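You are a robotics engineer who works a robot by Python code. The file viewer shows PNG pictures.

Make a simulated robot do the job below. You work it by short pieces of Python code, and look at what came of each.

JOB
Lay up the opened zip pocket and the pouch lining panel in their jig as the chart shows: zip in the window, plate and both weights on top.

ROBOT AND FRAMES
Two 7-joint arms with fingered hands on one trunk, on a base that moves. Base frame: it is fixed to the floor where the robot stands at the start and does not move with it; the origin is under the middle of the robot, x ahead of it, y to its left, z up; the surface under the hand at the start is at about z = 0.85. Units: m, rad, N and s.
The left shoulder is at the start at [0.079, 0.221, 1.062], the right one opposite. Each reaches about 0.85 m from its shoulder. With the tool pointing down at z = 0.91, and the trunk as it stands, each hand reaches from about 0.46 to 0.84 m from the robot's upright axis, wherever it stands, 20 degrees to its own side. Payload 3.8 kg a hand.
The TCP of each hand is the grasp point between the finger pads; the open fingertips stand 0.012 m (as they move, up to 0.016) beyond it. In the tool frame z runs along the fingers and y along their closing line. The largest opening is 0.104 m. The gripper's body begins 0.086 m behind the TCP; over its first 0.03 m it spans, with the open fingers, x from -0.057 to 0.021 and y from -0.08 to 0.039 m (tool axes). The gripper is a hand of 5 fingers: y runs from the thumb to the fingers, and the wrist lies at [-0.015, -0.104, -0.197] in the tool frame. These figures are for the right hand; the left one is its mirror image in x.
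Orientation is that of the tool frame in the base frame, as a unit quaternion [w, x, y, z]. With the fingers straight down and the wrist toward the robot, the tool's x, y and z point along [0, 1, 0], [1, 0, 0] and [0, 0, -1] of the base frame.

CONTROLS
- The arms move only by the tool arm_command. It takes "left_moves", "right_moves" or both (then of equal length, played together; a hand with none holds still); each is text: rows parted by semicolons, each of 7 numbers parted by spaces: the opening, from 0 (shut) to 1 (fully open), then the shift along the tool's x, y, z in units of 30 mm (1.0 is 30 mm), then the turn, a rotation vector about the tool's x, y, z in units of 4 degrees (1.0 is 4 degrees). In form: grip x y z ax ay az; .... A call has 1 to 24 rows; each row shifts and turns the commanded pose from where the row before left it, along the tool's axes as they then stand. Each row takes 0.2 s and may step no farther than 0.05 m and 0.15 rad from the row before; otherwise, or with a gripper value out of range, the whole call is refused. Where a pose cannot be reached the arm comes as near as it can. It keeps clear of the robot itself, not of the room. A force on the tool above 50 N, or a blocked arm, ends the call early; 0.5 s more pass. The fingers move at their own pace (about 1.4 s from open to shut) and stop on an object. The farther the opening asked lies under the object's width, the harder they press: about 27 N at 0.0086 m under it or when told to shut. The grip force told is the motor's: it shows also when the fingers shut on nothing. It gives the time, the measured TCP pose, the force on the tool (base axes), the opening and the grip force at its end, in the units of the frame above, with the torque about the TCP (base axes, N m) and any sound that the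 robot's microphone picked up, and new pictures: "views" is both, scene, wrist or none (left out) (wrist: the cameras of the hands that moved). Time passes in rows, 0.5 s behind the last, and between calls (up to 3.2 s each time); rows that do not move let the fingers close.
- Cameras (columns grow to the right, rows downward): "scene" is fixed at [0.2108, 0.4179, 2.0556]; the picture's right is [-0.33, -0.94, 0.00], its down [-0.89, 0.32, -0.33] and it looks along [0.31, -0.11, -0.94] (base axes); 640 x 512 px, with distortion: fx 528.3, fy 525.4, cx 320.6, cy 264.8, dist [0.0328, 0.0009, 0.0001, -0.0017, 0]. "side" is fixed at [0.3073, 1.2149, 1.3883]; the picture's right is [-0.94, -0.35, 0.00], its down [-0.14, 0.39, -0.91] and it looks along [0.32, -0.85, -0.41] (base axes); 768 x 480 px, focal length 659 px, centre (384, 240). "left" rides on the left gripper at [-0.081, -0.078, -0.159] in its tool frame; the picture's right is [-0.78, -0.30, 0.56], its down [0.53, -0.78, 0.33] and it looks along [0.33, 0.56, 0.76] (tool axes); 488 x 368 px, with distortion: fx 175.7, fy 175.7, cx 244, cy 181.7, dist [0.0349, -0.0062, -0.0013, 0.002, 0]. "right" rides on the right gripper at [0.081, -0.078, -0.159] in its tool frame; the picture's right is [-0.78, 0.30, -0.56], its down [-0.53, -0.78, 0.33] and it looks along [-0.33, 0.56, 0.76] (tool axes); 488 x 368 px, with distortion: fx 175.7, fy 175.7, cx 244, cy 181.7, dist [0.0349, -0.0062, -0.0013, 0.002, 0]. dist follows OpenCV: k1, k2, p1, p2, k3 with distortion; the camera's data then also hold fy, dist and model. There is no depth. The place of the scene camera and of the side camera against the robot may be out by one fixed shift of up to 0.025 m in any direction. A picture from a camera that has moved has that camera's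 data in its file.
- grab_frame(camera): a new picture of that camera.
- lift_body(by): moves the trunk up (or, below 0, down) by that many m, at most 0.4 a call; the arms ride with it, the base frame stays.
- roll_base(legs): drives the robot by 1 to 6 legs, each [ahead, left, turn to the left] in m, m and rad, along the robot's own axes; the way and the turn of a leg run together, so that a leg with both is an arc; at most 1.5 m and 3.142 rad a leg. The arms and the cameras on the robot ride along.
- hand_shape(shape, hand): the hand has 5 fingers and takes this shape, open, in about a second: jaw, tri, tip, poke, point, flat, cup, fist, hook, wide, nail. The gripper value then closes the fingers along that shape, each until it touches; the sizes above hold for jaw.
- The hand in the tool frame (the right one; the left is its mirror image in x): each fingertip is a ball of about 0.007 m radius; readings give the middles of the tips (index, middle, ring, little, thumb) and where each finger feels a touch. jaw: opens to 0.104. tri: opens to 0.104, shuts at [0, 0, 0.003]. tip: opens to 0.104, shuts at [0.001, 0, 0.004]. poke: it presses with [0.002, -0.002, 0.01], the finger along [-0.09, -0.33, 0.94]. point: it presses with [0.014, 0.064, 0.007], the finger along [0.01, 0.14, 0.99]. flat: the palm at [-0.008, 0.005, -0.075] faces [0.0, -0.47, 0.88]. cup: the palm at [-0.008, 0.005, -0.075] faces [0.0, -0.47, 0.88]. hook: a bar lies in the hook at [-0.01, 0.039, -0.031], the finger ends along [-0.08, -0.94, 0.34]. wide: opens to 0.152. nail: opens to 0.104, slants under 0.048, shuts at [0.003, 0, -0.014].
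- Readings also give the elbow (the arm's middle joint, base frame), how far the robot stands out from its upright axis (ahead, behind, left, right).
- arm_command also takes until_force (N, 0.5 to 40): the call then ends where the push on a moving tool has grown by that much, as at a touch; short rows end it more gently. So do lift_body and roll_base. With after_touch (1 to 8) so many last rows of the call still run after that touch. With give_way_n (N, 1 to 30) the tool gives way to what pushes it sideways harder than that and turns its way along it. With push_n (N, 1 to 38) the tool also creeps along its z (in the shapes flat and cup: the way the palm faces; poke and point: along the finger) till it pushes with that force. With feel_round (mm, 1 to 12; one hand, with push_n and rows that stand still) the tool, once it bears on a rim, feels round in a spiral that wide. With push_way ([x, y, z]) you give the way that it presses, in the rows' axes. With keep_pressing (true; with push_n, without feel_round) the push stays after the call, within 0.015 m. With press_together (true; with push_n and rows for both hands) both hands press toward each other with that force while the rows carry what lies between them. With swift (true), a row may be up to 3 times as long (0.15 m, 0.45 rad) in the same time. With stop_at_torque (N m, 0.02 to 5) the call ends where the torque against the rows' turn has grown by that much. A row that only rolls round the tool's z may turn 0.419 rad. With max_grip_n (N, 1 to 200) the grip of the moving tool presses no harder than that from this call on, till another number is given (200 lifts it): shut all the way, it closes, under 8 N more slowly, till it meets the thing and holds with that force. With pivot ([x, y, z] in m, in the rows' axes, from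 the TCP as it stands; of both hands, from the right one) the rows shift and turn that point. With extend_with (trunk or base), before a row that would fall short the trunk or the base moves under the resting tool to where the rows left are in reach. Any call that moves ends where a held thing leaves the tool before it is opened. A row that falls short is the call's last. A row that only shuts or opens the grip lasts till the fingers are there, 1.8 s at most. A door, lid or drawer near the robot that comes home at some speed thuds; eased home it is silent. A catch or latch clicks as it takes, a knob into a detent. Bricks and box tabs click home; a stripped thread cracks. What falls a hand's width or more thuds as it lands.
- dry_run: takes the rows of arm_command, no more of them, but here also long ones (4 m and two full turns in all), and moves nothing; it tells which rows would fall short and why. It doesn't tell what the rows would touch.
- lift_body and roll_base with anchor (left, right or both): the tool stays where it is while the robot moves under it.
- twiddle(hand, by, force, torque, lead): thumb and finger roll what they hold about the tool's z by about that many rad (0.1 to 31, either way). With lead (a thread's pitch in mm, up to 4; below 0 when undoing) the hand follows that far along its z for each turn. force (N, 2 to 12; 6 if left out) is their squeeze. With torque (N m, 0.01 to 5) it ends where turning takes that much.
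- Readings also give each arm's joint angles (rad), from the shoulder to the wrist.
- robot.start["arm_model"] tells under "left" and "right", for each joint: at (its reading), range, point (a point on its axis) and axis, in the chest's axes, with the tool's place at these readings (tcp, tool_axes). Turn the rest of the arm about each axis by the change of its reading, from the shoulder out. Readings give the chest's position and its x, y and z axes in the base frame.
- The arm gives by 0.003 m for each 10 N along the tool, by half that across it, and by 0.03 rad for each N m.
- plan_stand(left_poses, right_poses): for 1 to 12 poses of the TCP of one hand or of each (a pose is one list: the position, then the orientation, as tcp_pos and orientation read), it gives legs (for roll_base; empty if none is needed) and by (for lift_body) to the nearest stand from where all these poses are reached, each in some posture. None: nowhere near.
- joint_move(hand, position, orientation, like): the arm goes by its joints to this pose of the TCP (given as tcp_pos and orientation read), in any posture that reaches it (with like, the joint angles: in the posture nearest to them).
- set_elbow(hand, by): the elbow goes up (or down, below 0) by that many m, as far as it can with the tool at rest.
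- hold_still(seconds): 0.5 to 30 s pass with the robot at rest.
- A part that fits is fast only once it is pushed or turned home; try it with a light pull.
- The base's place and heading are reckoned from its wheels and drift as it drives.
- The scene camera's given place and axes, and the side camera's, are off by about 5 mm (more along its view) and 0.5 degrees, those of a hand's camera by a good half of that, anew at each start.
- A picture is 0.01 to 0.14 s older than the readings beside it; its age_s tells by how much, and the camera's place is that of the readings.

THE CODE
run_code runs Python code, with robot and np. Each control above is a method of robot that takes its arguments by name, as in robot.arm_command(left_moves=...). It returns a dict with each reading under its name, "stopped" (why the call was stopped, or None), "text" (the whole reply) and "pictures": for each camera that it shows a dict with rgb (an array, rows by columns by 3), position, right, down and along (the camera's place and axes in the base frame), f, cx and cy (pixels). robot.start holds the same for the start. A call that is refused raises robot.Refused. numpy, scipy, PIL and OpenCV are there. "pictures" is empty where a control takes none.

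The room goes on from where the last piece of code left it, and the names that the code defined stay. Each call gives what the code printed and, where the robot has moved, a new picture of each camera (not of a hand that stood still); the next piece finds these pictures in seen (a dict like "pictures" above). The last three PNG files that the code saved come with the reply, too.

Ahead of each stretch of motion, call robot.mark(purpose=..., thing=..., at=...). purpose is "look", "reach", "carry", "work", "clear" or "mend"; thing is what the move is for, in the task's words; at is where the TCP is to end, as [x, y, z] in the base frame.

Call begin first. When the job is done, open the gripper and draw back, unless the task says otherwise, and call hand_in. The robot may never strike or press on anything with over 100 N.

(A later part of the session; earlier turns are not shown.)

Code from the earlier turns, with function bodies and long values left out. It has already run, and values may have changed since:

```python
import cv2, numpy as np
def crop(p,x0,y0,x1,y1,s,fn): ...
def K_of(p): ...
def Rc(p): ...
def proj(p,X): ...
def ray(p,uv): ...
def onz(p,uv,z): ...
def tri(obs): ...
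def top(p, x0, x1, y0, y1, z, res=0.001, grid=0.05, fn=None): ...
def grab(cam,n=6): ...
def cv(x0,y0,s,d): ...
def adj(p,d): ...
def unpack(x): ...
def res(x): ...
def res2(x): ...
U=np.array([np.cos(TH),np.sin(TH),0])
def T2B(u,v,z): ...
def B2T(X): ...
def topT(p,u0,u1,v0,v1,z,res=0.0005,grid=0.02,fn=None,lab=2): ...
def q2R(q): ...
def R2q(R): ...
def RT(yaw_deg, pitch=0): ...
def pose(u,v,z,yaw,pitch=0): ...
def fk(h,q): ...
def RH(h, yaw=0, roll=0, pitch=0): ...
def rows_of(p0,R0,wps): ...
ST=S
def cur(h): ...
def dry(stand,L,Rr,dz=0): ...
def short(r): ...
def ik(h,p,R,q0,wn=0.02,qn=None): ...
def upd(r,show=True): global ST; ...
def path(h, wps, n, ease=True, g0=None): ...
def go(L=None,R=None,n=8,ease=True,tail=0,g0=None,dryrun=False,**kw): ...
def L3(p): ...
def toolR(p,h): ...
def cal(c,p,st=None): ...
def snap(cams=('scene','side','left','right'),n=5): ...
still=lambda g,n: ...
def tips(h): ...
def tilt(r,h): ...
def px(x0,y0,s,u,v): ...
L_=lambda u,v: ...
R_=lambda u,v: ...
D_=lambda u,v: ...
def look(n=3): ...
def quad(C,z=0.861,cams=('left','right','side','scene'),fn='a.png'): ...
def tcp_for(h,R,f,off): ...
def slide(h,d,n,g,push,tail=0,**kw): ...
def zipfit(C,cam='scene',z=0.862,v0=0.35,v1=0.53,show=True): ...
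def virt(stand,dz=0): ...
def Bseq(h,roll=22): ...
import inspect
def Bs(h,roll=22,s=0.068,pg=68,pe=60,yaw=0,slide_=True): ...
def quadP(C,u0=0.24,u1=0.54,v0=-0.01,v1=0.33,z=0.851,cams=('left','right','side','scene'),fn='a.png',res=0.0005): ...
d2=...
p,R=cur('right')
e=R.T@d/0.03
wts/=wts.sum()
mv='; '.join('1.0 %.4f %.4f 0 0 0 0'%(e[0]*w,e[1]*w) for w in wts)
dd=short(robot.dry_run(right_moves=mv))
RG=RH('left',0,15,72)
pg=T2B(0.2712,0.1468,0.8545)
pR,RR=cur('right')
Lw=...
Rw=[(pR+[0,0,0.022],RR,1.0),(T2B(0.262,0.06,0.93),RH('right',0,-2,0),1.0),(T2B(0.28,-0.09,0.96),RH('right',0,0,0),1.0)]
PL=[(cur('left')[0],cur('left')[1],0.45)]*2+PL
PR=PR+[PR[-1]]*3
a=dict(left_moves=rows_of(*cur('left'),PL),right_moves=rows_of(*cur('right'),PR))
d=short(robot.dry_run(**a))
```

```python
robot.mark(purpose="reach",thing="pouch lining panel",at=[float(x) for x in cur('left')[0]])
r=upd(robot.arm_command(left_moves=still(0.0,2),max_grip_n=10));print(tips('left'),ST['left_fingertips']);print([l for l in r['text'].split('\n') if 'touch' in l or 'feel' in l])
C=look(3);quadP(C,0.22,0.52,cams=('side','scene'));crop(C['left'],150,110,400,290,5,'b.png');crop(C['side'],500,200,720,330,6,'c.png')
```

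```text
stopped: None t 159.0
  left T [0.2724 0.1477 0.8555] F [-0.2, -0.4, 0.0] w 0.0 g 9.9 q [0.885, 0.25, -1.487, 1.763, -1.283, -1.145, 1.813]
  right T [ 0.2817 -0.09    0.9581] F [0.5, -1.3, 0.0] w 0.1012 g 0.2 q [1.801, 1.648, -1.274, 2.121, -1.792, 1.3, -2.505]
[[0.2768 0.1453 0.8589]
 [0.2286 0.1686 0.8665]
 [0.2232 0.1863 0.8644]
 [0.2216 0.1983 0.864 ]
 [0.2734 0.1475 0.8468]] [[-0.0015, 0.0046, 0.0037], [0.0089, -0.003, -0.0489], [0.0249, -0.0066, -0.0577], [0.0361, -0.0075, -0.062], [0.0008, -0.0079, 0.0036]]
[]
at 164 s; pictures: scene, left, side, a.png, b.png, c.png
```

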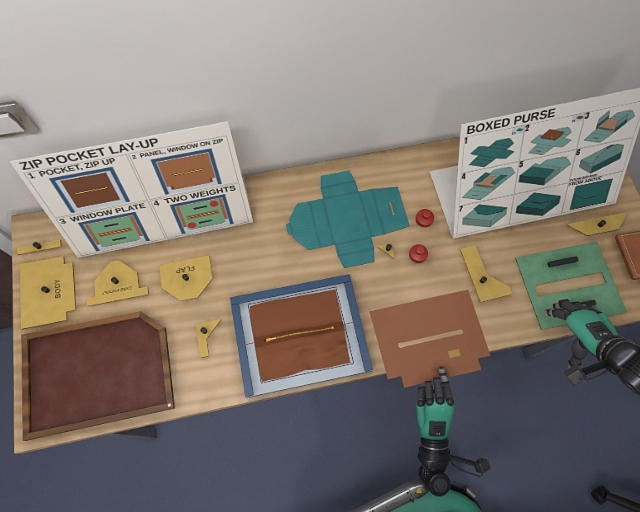

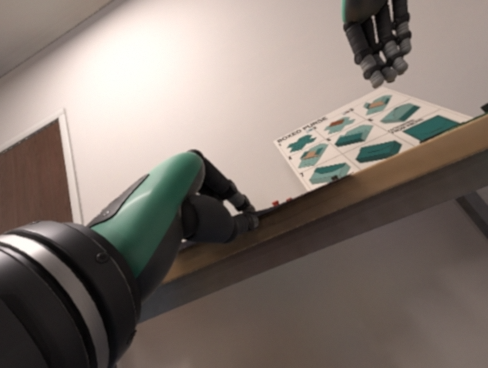

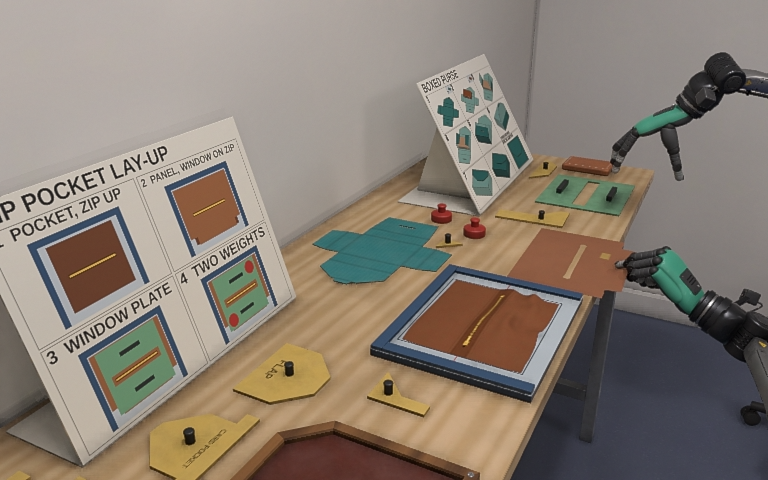

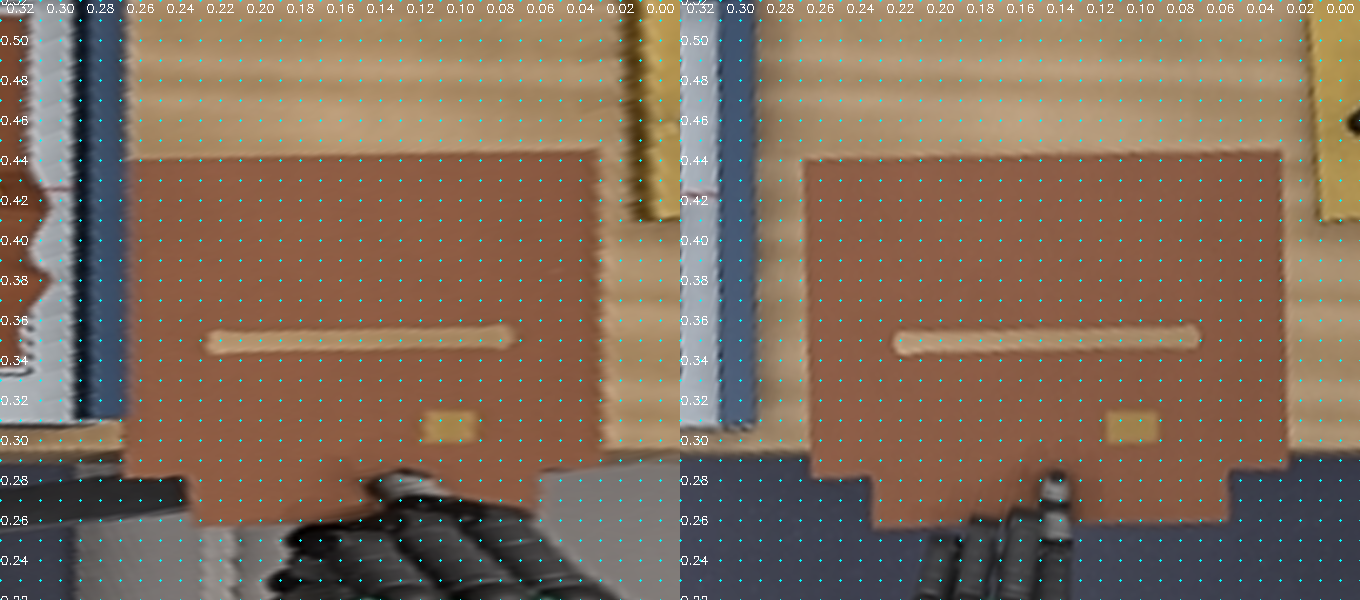

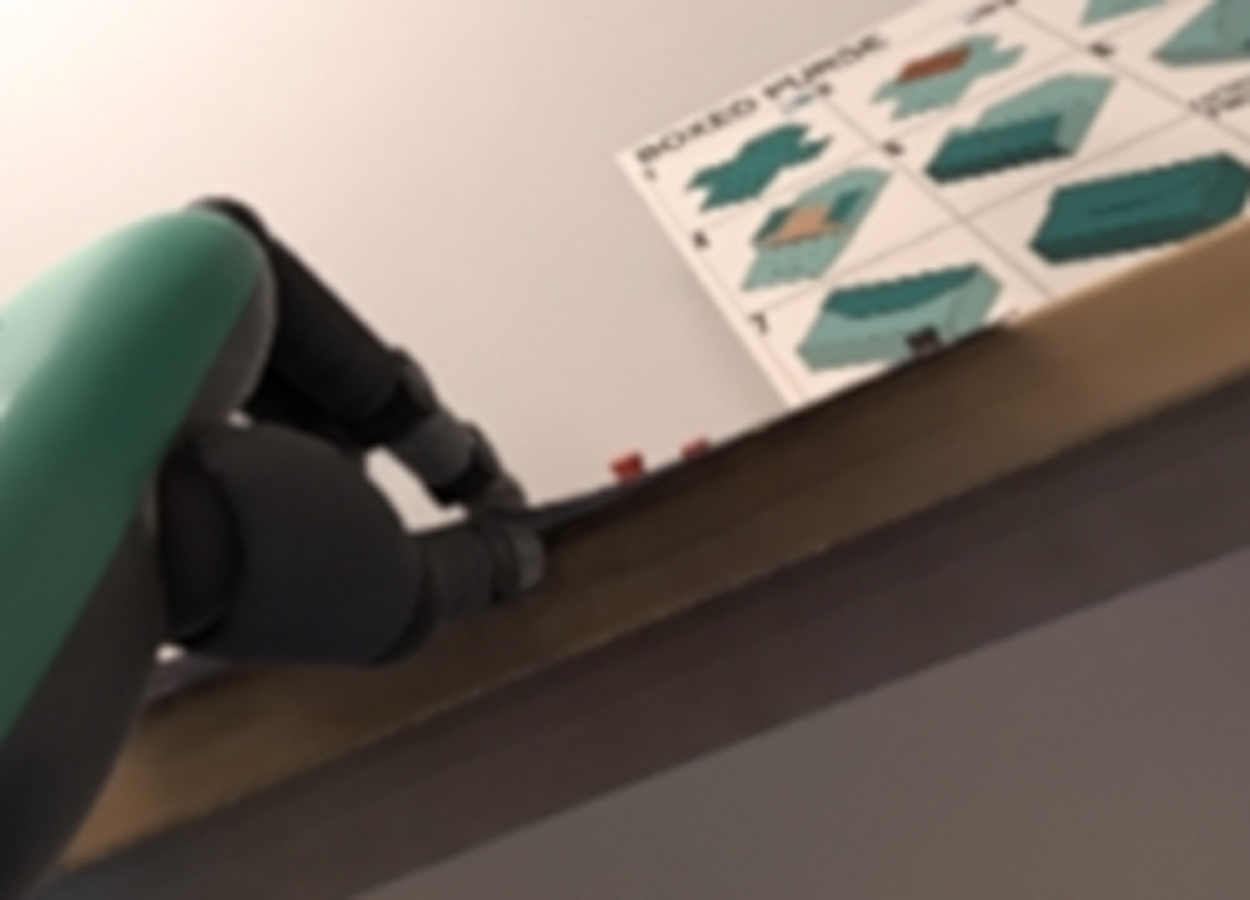

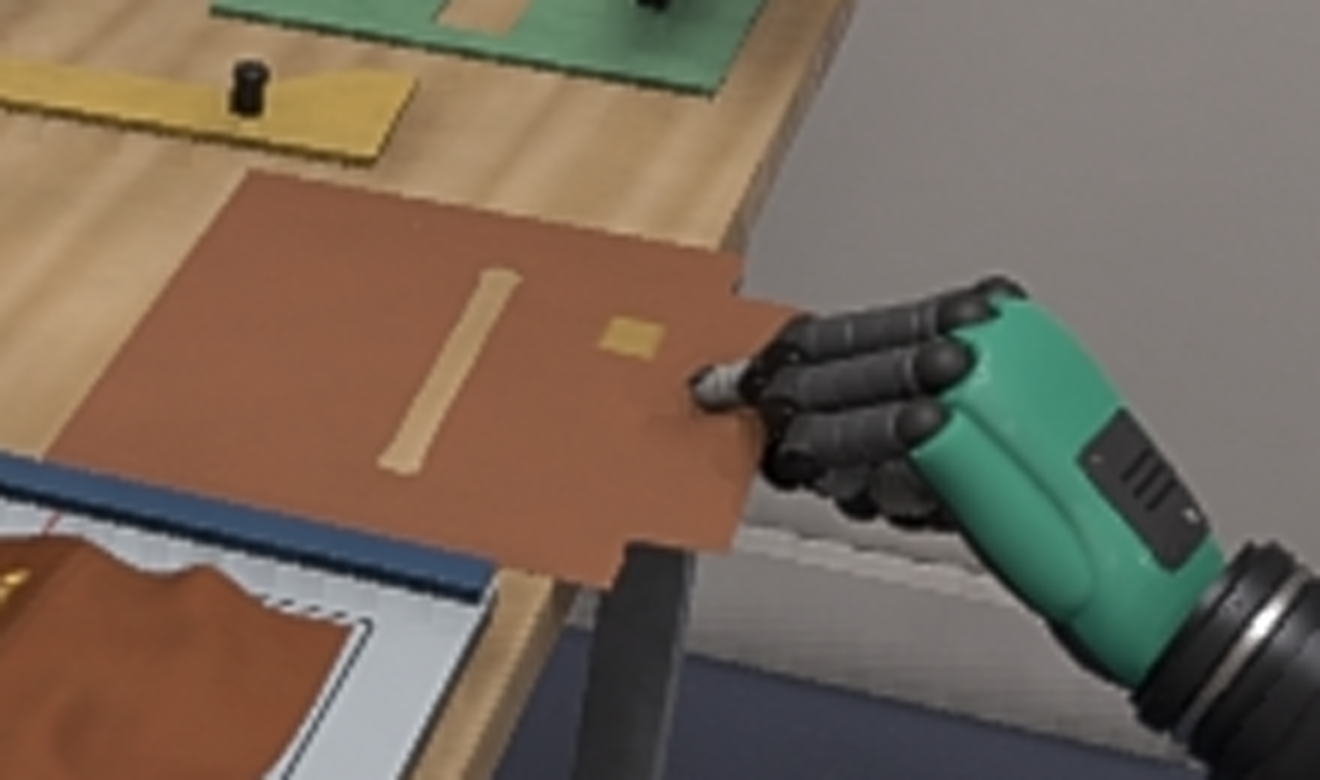

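```python
Lw=[(T2B(0.283,0.1476,0.895),RH('left',0,15,58),0),(T2B(0.325,0.1476,0.96),RH('left',0,15,38),0),(T2B(0.385,0.150,1.018),RH('left',0,15,20),0),(T2B(0.43,0.165,1.06),RH('left',0,15,10),0)]
d=go(L=Lw,n=14,dryrun=True);print(d)
d2=go(L=Lw+[(T2B(0.50,0.438,1.05),RH('left',0,15,10),0)],n=24,dryrun=True);print(d2)
if d==['every row is in reach']:
    robot.mark(purpose="carry",thing="pouch lining panel",at=[float(x) for x in T2B(0.35,0.438,0.89)])
    go(L=Lw,n=14);print(tips('left'),ST['left_fingertips'])
    C=look(3);crop(C['scene'],340,240,540,420,6,'a.png');crop(C['side'],440,60,720,330,5,'b.png');crop(C['left'],0,0,488,368,3,'c.png')
```

```text
['every row is in reach']
['every row is in reach']
stopped: None t 171.3
  left T [0.4281 0.1645 1.0592] F [-0.7, 0.6, 0.9] w 0.0 g 9.8 q [1.789, -0.119, -0.949, 1.03, 0.724, -1.358, 0.897]
  right T [ 0.2803 -0.0905  0.9578] F [-0.2, 0.2, 0.7] w 0.1012 g 0.1 q [1.803, 1.649, -1.271, 2.124, -1.789, 1.306, -2.505]
[[0.4325 0.161  1.0563]
 [0.4171 0.1884 1.1129]
 [0.4137 0.206  1.115 ]
 [0.4122 0.2185 1.1168]
 [0.4205 0.1636 1.0544]] [[-0.0024, 0.0038, 0.0044], [0.0089, -0.0016, -0.0591], [0.0252, -0.0045, -0.0662], [0.0368, -0.0056, -0.0714], [0.0001, -0.0083, 0.0035]]
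at 176 s; pictures: scene, left, side, a.png, b.png, c.png
```

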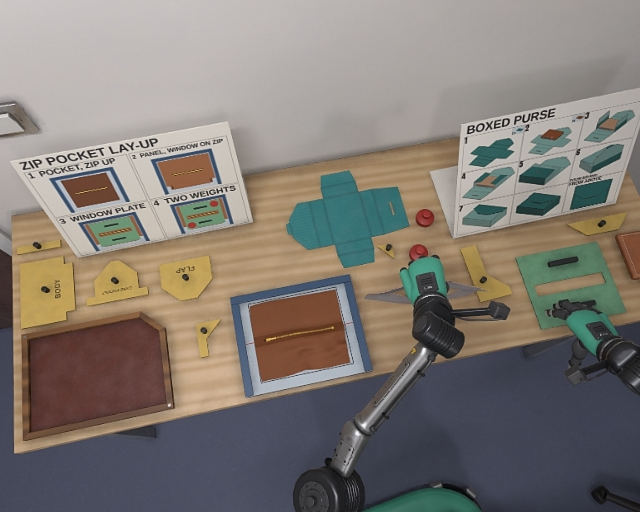

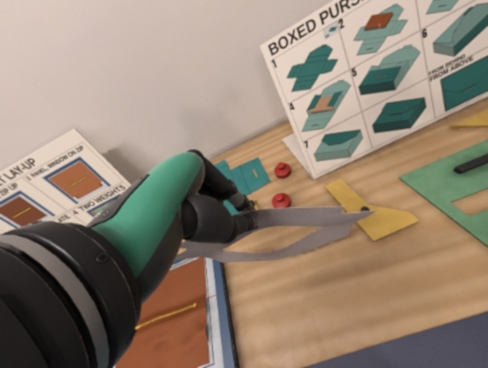

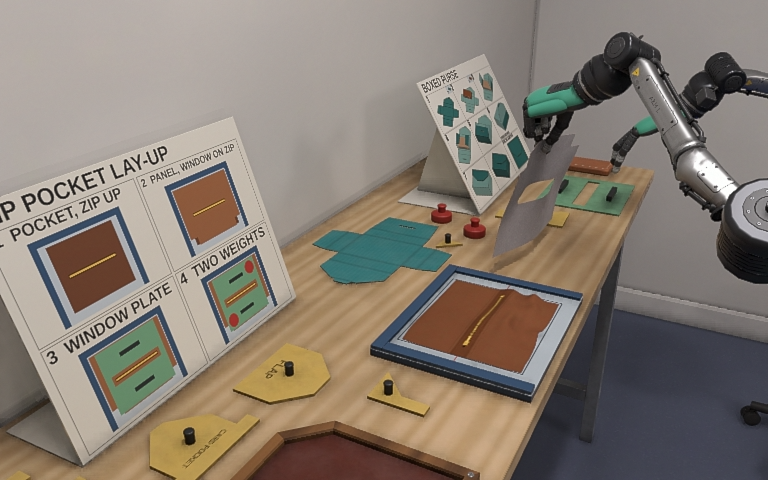

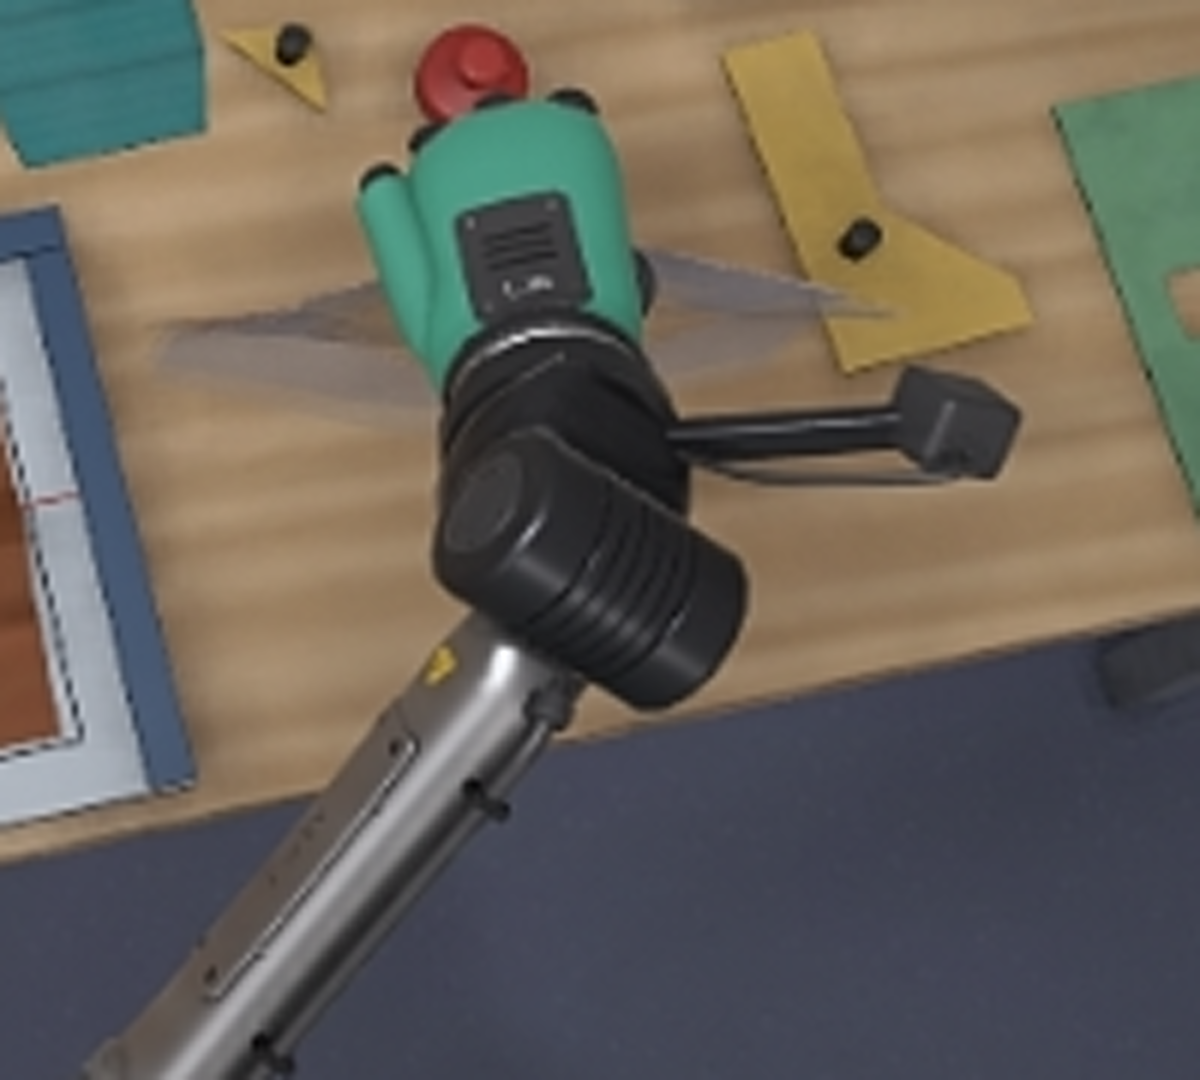

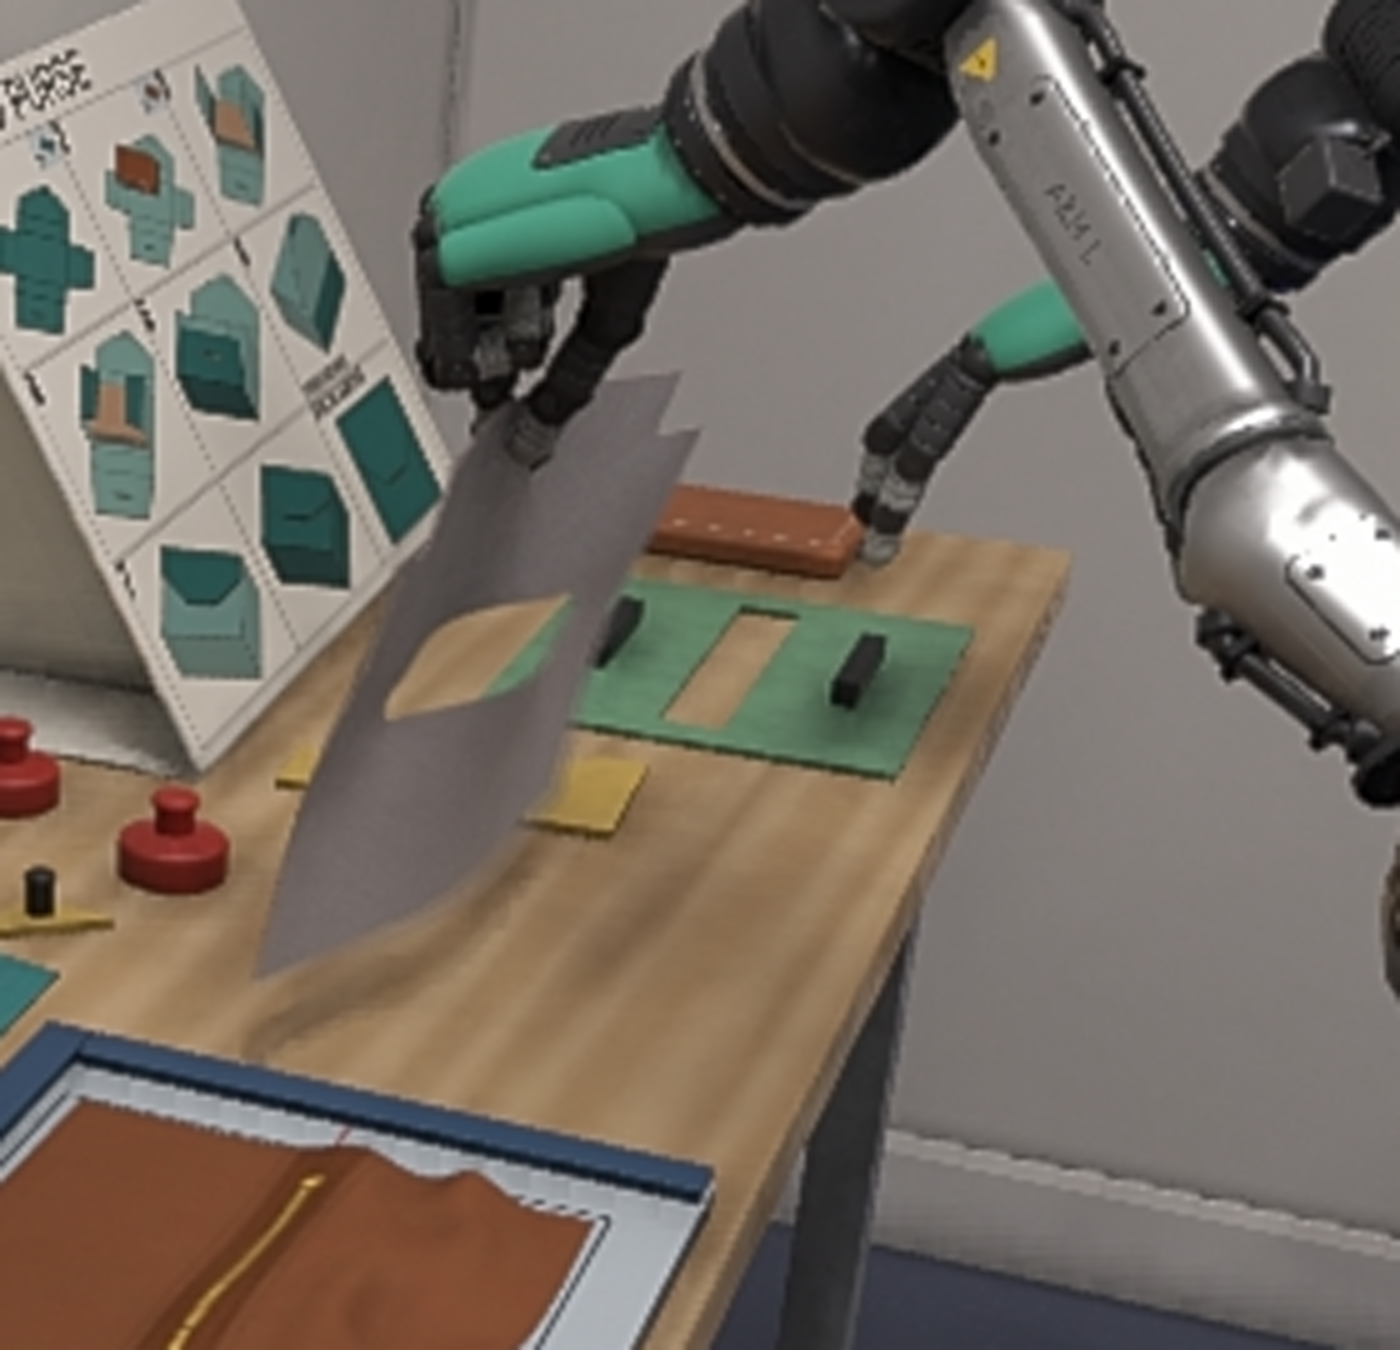

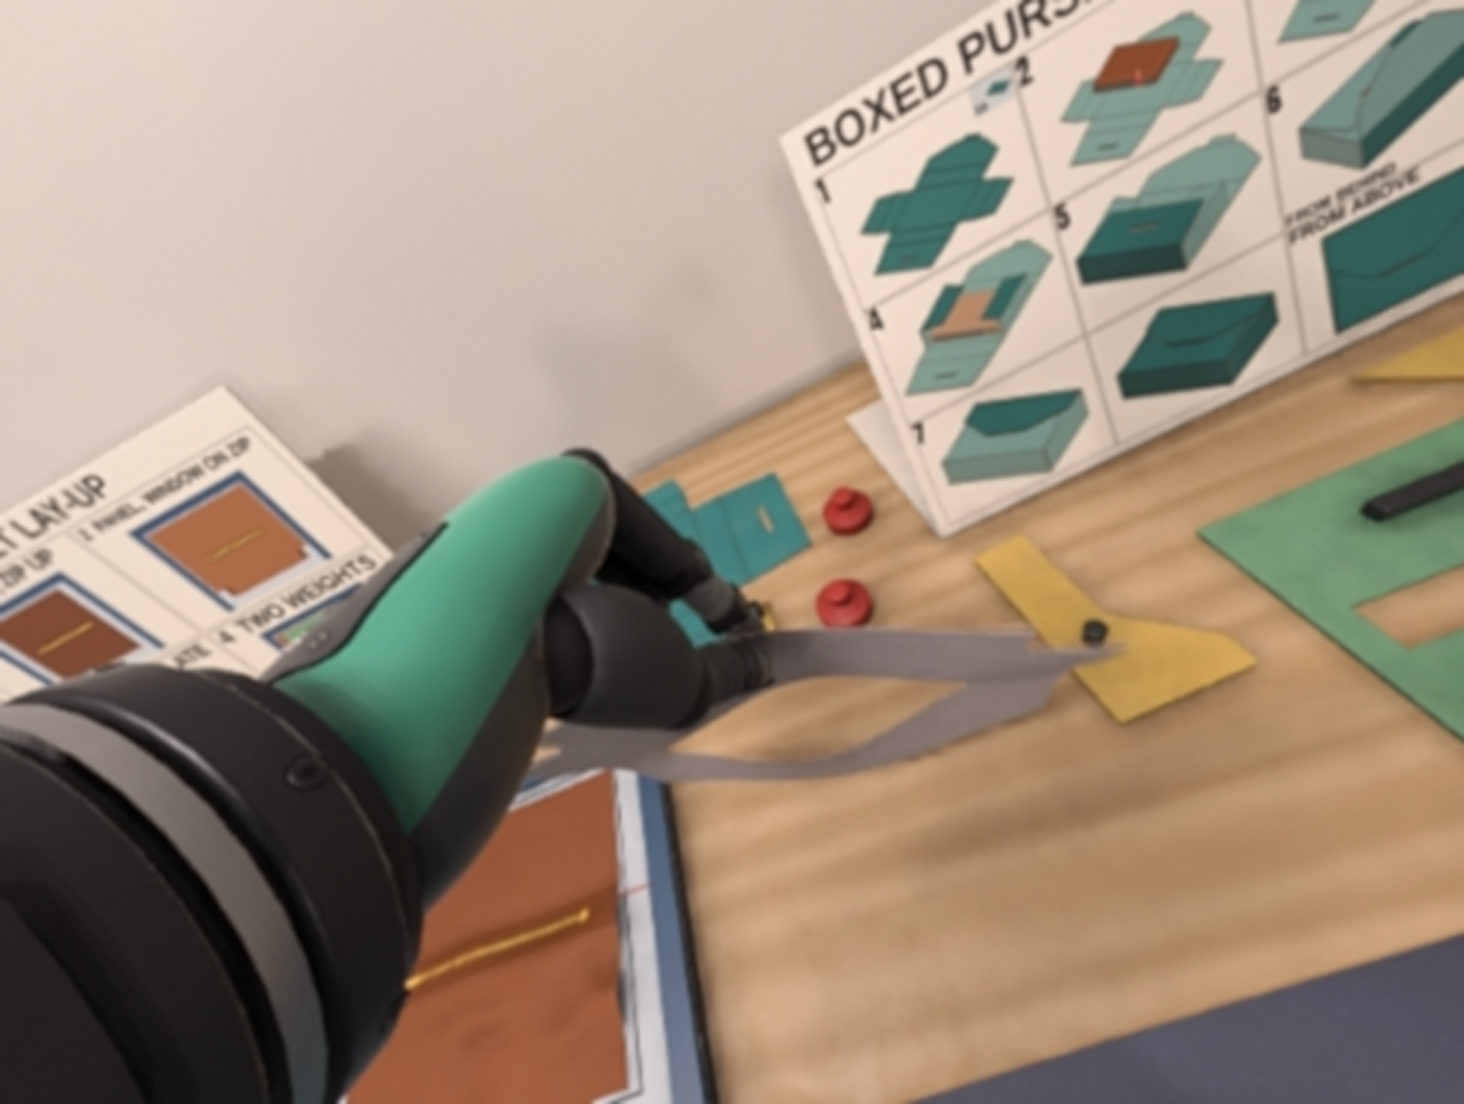

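```python
C=look(3);crop(C['scene'],350,260,510,330,8,'a.png');crop(C['side'],470,110,610,280,8,'b.png');crop(C['left'],160,180,400,290,6,'c.png')
print(B2T(C['scene']['position']),B2T(C['side']['position']),B2T(C['left']['position']),B2T(C['right']['position']))
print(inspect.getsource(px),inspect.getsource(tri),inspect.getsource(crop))
```

```text
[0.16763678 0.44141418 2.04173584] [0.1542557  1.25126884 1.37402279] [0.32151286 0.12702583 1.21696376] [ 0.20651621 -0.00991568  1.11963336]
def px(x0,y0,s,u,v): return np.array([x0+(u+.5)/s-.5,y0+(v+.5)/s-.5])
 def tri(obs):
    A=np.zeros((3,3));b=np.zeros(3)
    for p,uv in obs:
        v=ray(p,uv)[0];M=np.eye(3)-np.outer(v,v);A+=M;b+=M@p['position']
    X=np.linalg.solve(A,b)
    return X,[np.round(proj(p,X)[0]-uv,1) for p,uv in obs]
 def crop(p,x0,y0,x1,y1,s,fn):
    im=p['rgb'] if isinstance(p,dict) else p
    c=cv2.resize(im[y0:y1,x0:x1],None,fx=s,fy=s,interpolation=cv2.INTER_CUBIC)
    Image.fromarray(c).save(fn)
at 184 s; pictures: a.png, b.png, c.png
```

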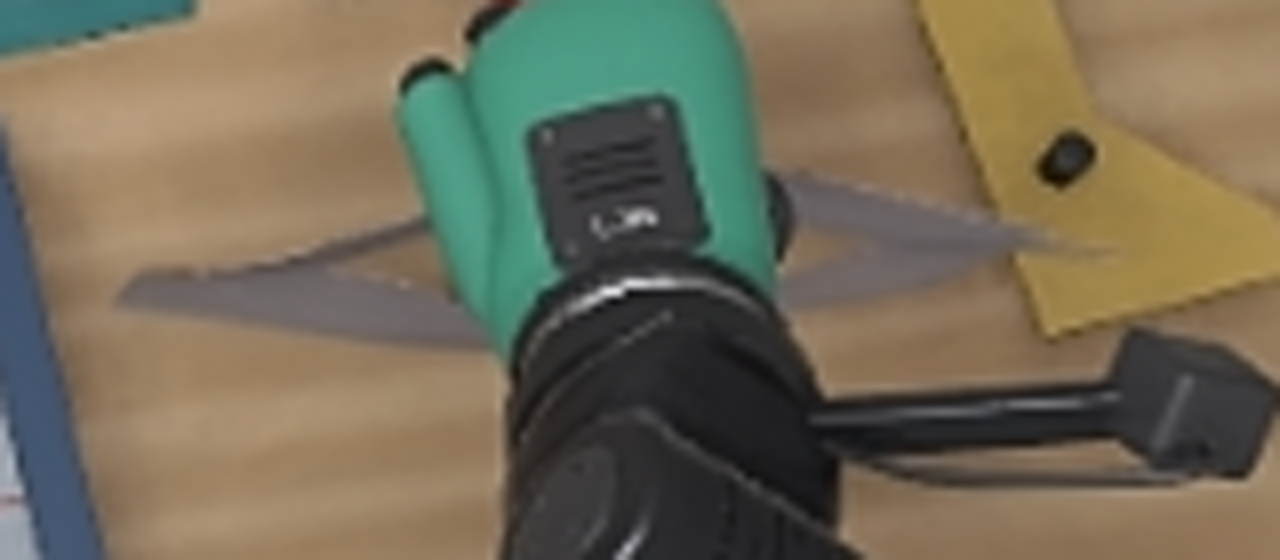

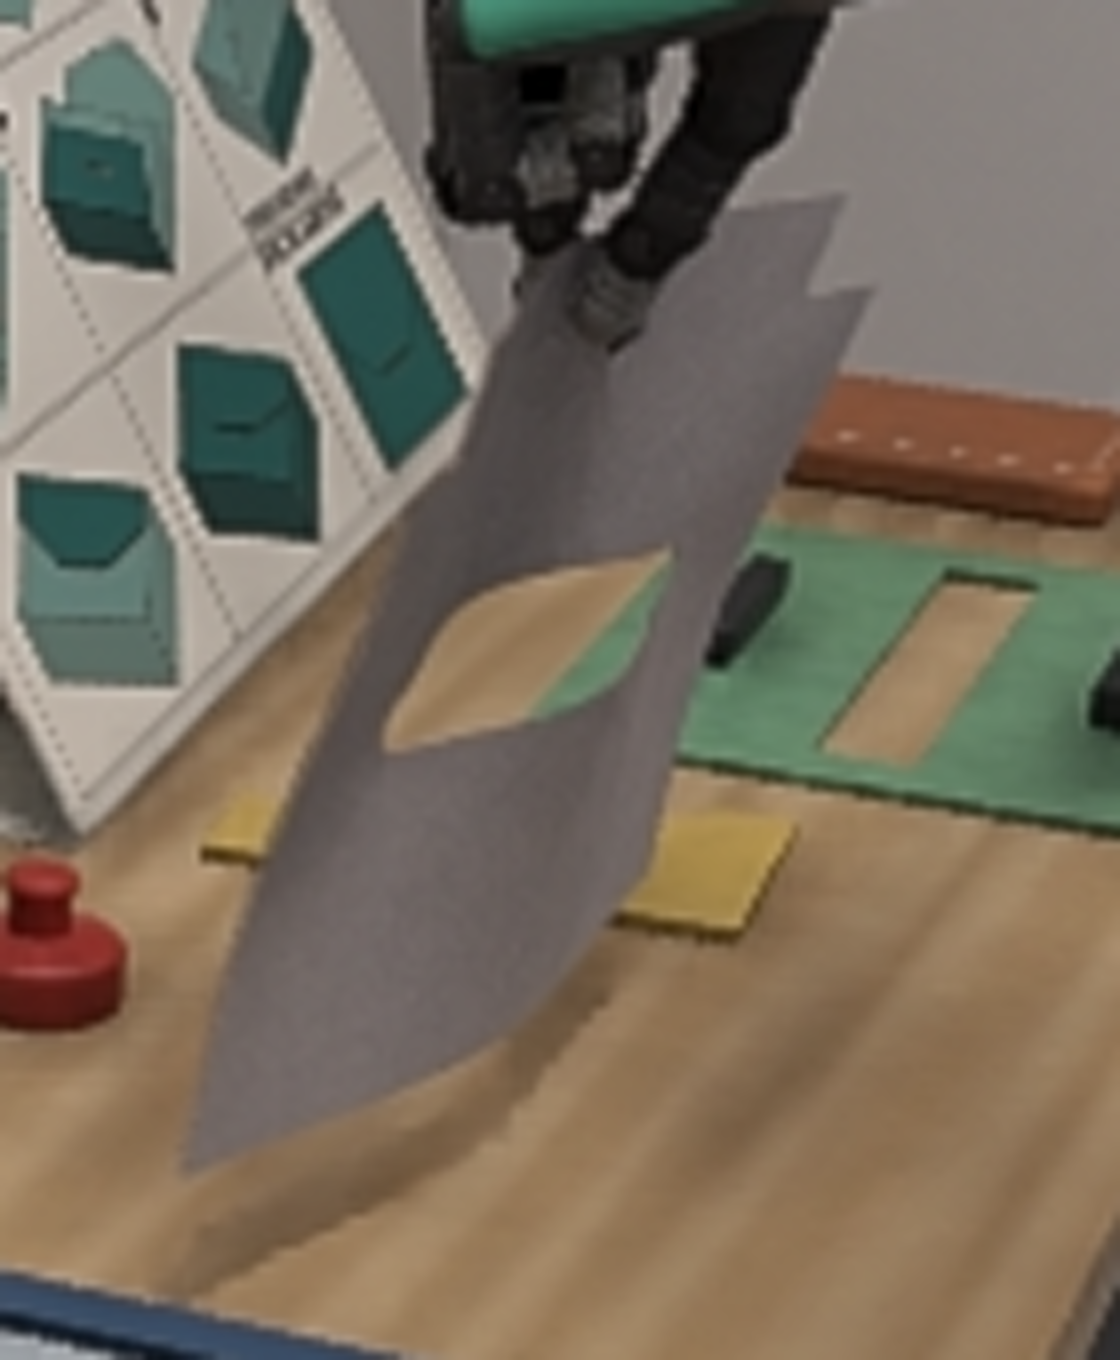

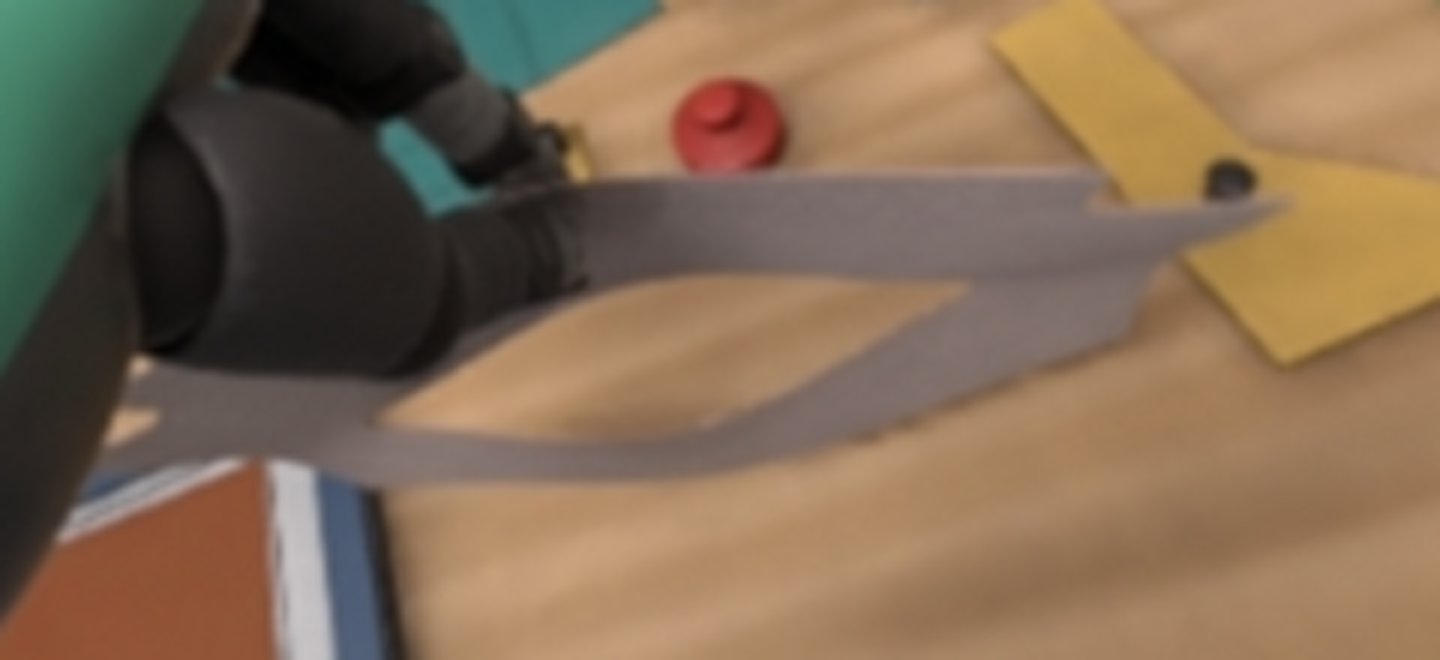

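```python
sc=lambda u,v:(C['scene'],px(350,260,8,u,v));sd=lambda u,v:(C['side'],px(470,110,8,u,v));lf=lambda u,v:(C['left'],px(160,180,6,u,v))
for nm,ob in dict(BL=[sc(113,303),sd(183,1178)],BR=[sd(645,875),lf(1130,330)],TR=[sc(1130,250),sd(876,289),lf(1298,200)],TR2=[sd(848,194),lf(1110,172)],WR=[sd(672,547),lf(972,286),sc(875,243)],WL=[sd(385,748),lf(378,420),sc(315,266)]).items():
    X,e=tri(ob);print(nm,np.round(B2T(X),4),e)
for z in (0.87,0.88):print(z,np.round(B2T(onz(C['side'],px(470,110,8,510,1035),z)),4),np.round(B2T(onz(C['left'],px(160,180,6,700,478),z)),4))
for u,z,pt in [(0.53,1.06,10),(0.545,1.06,10),(0.545,1.06,20),(0.56,1.06,20),(0.56,1.06,30)]:
    print(u,z,pt,go(L=[(T2B(0.47,0.30,1.07),RH('left',8,15,12),0),(T2B(u,0.438,z),RH('left',-8,15,pt),0)],n=14,dryrun=True))
print(ST['text'])
```

```text
BL [0.4643 0.278  0.8877] [array([0.1, 0.3]), array([-0.4, -0.1])]
BR [0.4261 0.0475 0.8795] [array([-0.2, -0. ]), array([0.1, 0.2])]
TR [0.3884 0.0498 1.0326] [array([-0.5,  0.9]), array([-0.5, -0. ]), array([ 1.1, -1.4])]
TR2 [0.3902 0.0798 1.0618] [array([0., 0.]), array([-0., -0.])]
WR [0.4169 0.0921 0.9783] [array([0.4, 0.3]), array([-0.4, -1. ]), array([-0.1,  0.2])]
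WL [0.4414 0.2361 0.9753] [array([-0.8, -0.4]), array([0.3, 0.9]), array([0.1, 0.1])]
0.87 [[0.4331 0.135  0.87  ]] [[0.4352 0.1789 0.87  ]]
0.88 [[0.4275 0.1572 0.88  ]] [[0.4319 0.1774 0.88  ]]
0.53 1.06 10 ['every row is in reach']
0.545 1.06 10 ['left hand would fall short: row 14 (row 14: the arm is stretched; short by 0.008 m and 0.017 rad; the last pose is in reach with the trunk moved by -0.05 m; with extend_with the robot looks for a place from which the rows are in reach)']
0.545 1.06 20 ['every row is in reach']
0.56 1.06 20 ['every row is in reach']
0.56 1.06 30 ['every row is in reach']
clock: 171.3
left_tcp_pos: [0.446, 0.1068, 1.0592]
left_orientation: [0.15, 0.749, 0.644, -0.042]
left_force: [-0.7, 0.6, 0.9]
left_ft_torque: [0.0, 0.01, -0.01]
left_gripper_width: 0.0
left_grasp_force: 9.8
left_shape: tip
left_fingertips: [[-0.0024, 0.0038, 0.0044], [0.0089, -0.0016, -0.0591], [0.0252, -0.0045, -0.0662], [0.0368, -0.0056, -0.0714], [0.0001, -0.0083, 0.0035]]
left_joint angles: [1.789, -0.119, -0.949, 1.03, 0.724, -1.358, 0.897]
left_elbow: [0.1474, 0.4247, 1.0747]
right_tcp_pos: [0.266, -0.1265, 0.9578]
right_orientation: [-0.005, 0.753, 0.658, -0.006]
right_force: [-0.2, 0.2, 0.7]
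right_ft_torque: [0.03, 0.0, -0.02]
right_gripper_width: 0.1012
right_grasp_force: 0.1
right_shape: jaw
right_fingertips: [[0.006, 0.0589, 0.0022], [-0.0111, 0.06, 0.0043], [-0.0281, 0.0601, 0.0007], [-0.0431, 0.0569, -0.0196], [0.0, -0.0594, 0.0008]]
right_joint angles: [1.803, 1.649, -1.271, 2.124, -1.789, 1.306, -2.505]
right_elbow: [-0.13, -0.2543, 1.0731]
left joints allow a turn about the tool's z of: [1.222, -0.698]
trunk travel left (down, up): [-0.153, 0.304]
robot x, y, heading: [-0.2132, 0.2608, 0.006]
stands out: [0.695, 0.36, 0.361, 0.579]
chest position: [-0.1763, 0.2612, 1.0745]
chest axes: [[0.9708, 0.0059, -0.2396], [-0.006, 1.0, 0.0001], [0.2396, 0.0013, 0.9709]]
at 189 s; pictures: scene, side
```

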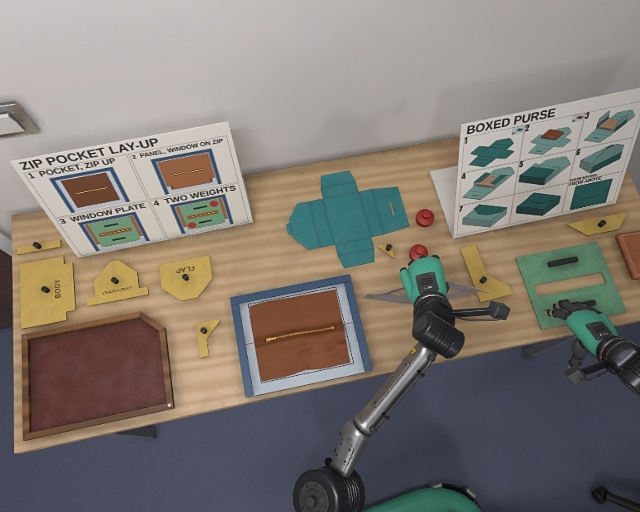

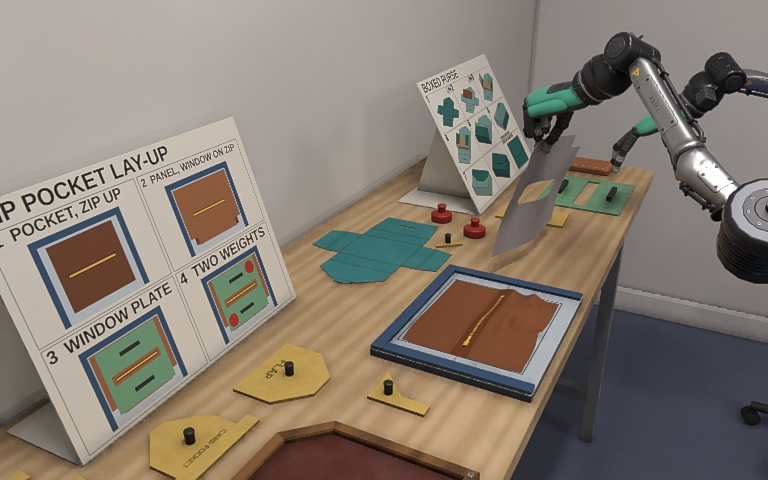

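```python
from scipy.optimize import minimize
def elast(h,L=0.172,c=0.036,N=34,th=None):
    ds=L/N
    def zz(a): return np.r_[0,np.cumsum(np.sin(a))*ds]
    def E(a):
        z=zz(a);return 1e3*(0.5*c**3*np.sum(np.diff(a)**2)/ds+np.sum((z[1:]+z[:-1])/2)*ds)
    cons=[dict(type='eq',fun=lambda a:100*(zz(a)[-1]-h)),dict(type='ineq',fun=lambda a:100*zz(a)[1:])]
    a0=np.linspace(0.6,1.2,N)*np.arcsin(min(h/L,0.999))
    s=minimize(E,a0,constraints=cons,method='SLSQP',options=dict(maxiter=500,ftol=1e-10));a=s.x
    z=zz(a);return np.sum(np.cos(a))*ds,np.degrees(a[-1]),np.degrees(a[0]),(z<3e-4).sum()*ds
for h in [0.17,0.165,0.155,0.14,0.12,0.10,0.08,0.06,0.04,0.03,0.02]: print(h,np.round(elast(h),3))
Lw=[(T2B(0.485,0.30,1.068),RH('left',-5,15,12),0),(T2B(0.526,0.436,1.058),RH('left',-9.4,15,14),0)]
d=go(L=Lw,n=13,dryrun=True);print(d)
if d==['every row is in reach']:
    robot.mark(purpose="carry",thing="pouch lining panel",at=[float(x) for x in T2B(0.35,0.438,0.89)])
    go(L=Lw,n=13);print(tips('left'))
    C=look(2);crop(C['scene'],215,225,405,345,7,'a.png');crop(C['side'],360,110,560,360,6,'b.png');crop(C['left'],100,130,400,330,5,'c.png')
```

```text
0.17 [1.8000e-02 8.9883e+01 7.1091e+01 5.0000e-03]
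0.165 [3.3000e-02 8.9773e+01 5.4523e+01 5.0000e-03]
0.155 [5.0000e-02 8.9619e+01 3.4408e+01 5.0000e-03]
0.14 [6.5000e-02 8.9408e+01 1.3138e+01 5.0000e-03]
0.12 [ 8.2000e-02  8.8778e+01 -0.0000e+00  2.5000e-02]
0.1 [ 1.0200e-01  8.6616e+01 -0.0000e+00  4.6000e-02]
0.08 [ 1.2200e-01  8.1469e+01 -0.0000e+00  6.6000e-02]
0.06 [ 0.141 71.196 -0.     0.081]
0.04 [ 0.157 54.828 -0.     0.101]
0.03 [ 0.163 44.662  0.     0.106]
0.02 [ 0.168 33.152 -0.     0.116]
['every row is in reach']
stopped: None t 196.1
  left T [0.5306 0.4358 1.0593] F [0.7, -0.1, -0.9] w 0.0 g 10.3 q [1.824, 0.243, -0.941, 0.801, 0.913, -1.107, 0.534]
  right T [ 0.2805 -0.0904  0.9578] F [-0.5, 0.3, 0.2] w 0.1012 g 0.1 q [1.805, 1.649, -1.271, 2.124, -1.789, 1.306, -2.505]
[[0.5357 0.4331 1.0567]
 [0.5118 0.4568 1.112 ]
 [0.5056 0.4736 1.1139]
 [0.502  0.4858 1.1156]
 [0.5237 0.4339 1.0539]]
at 197 s; pictures: scene, left, side, a.png, b.png, c.png
```

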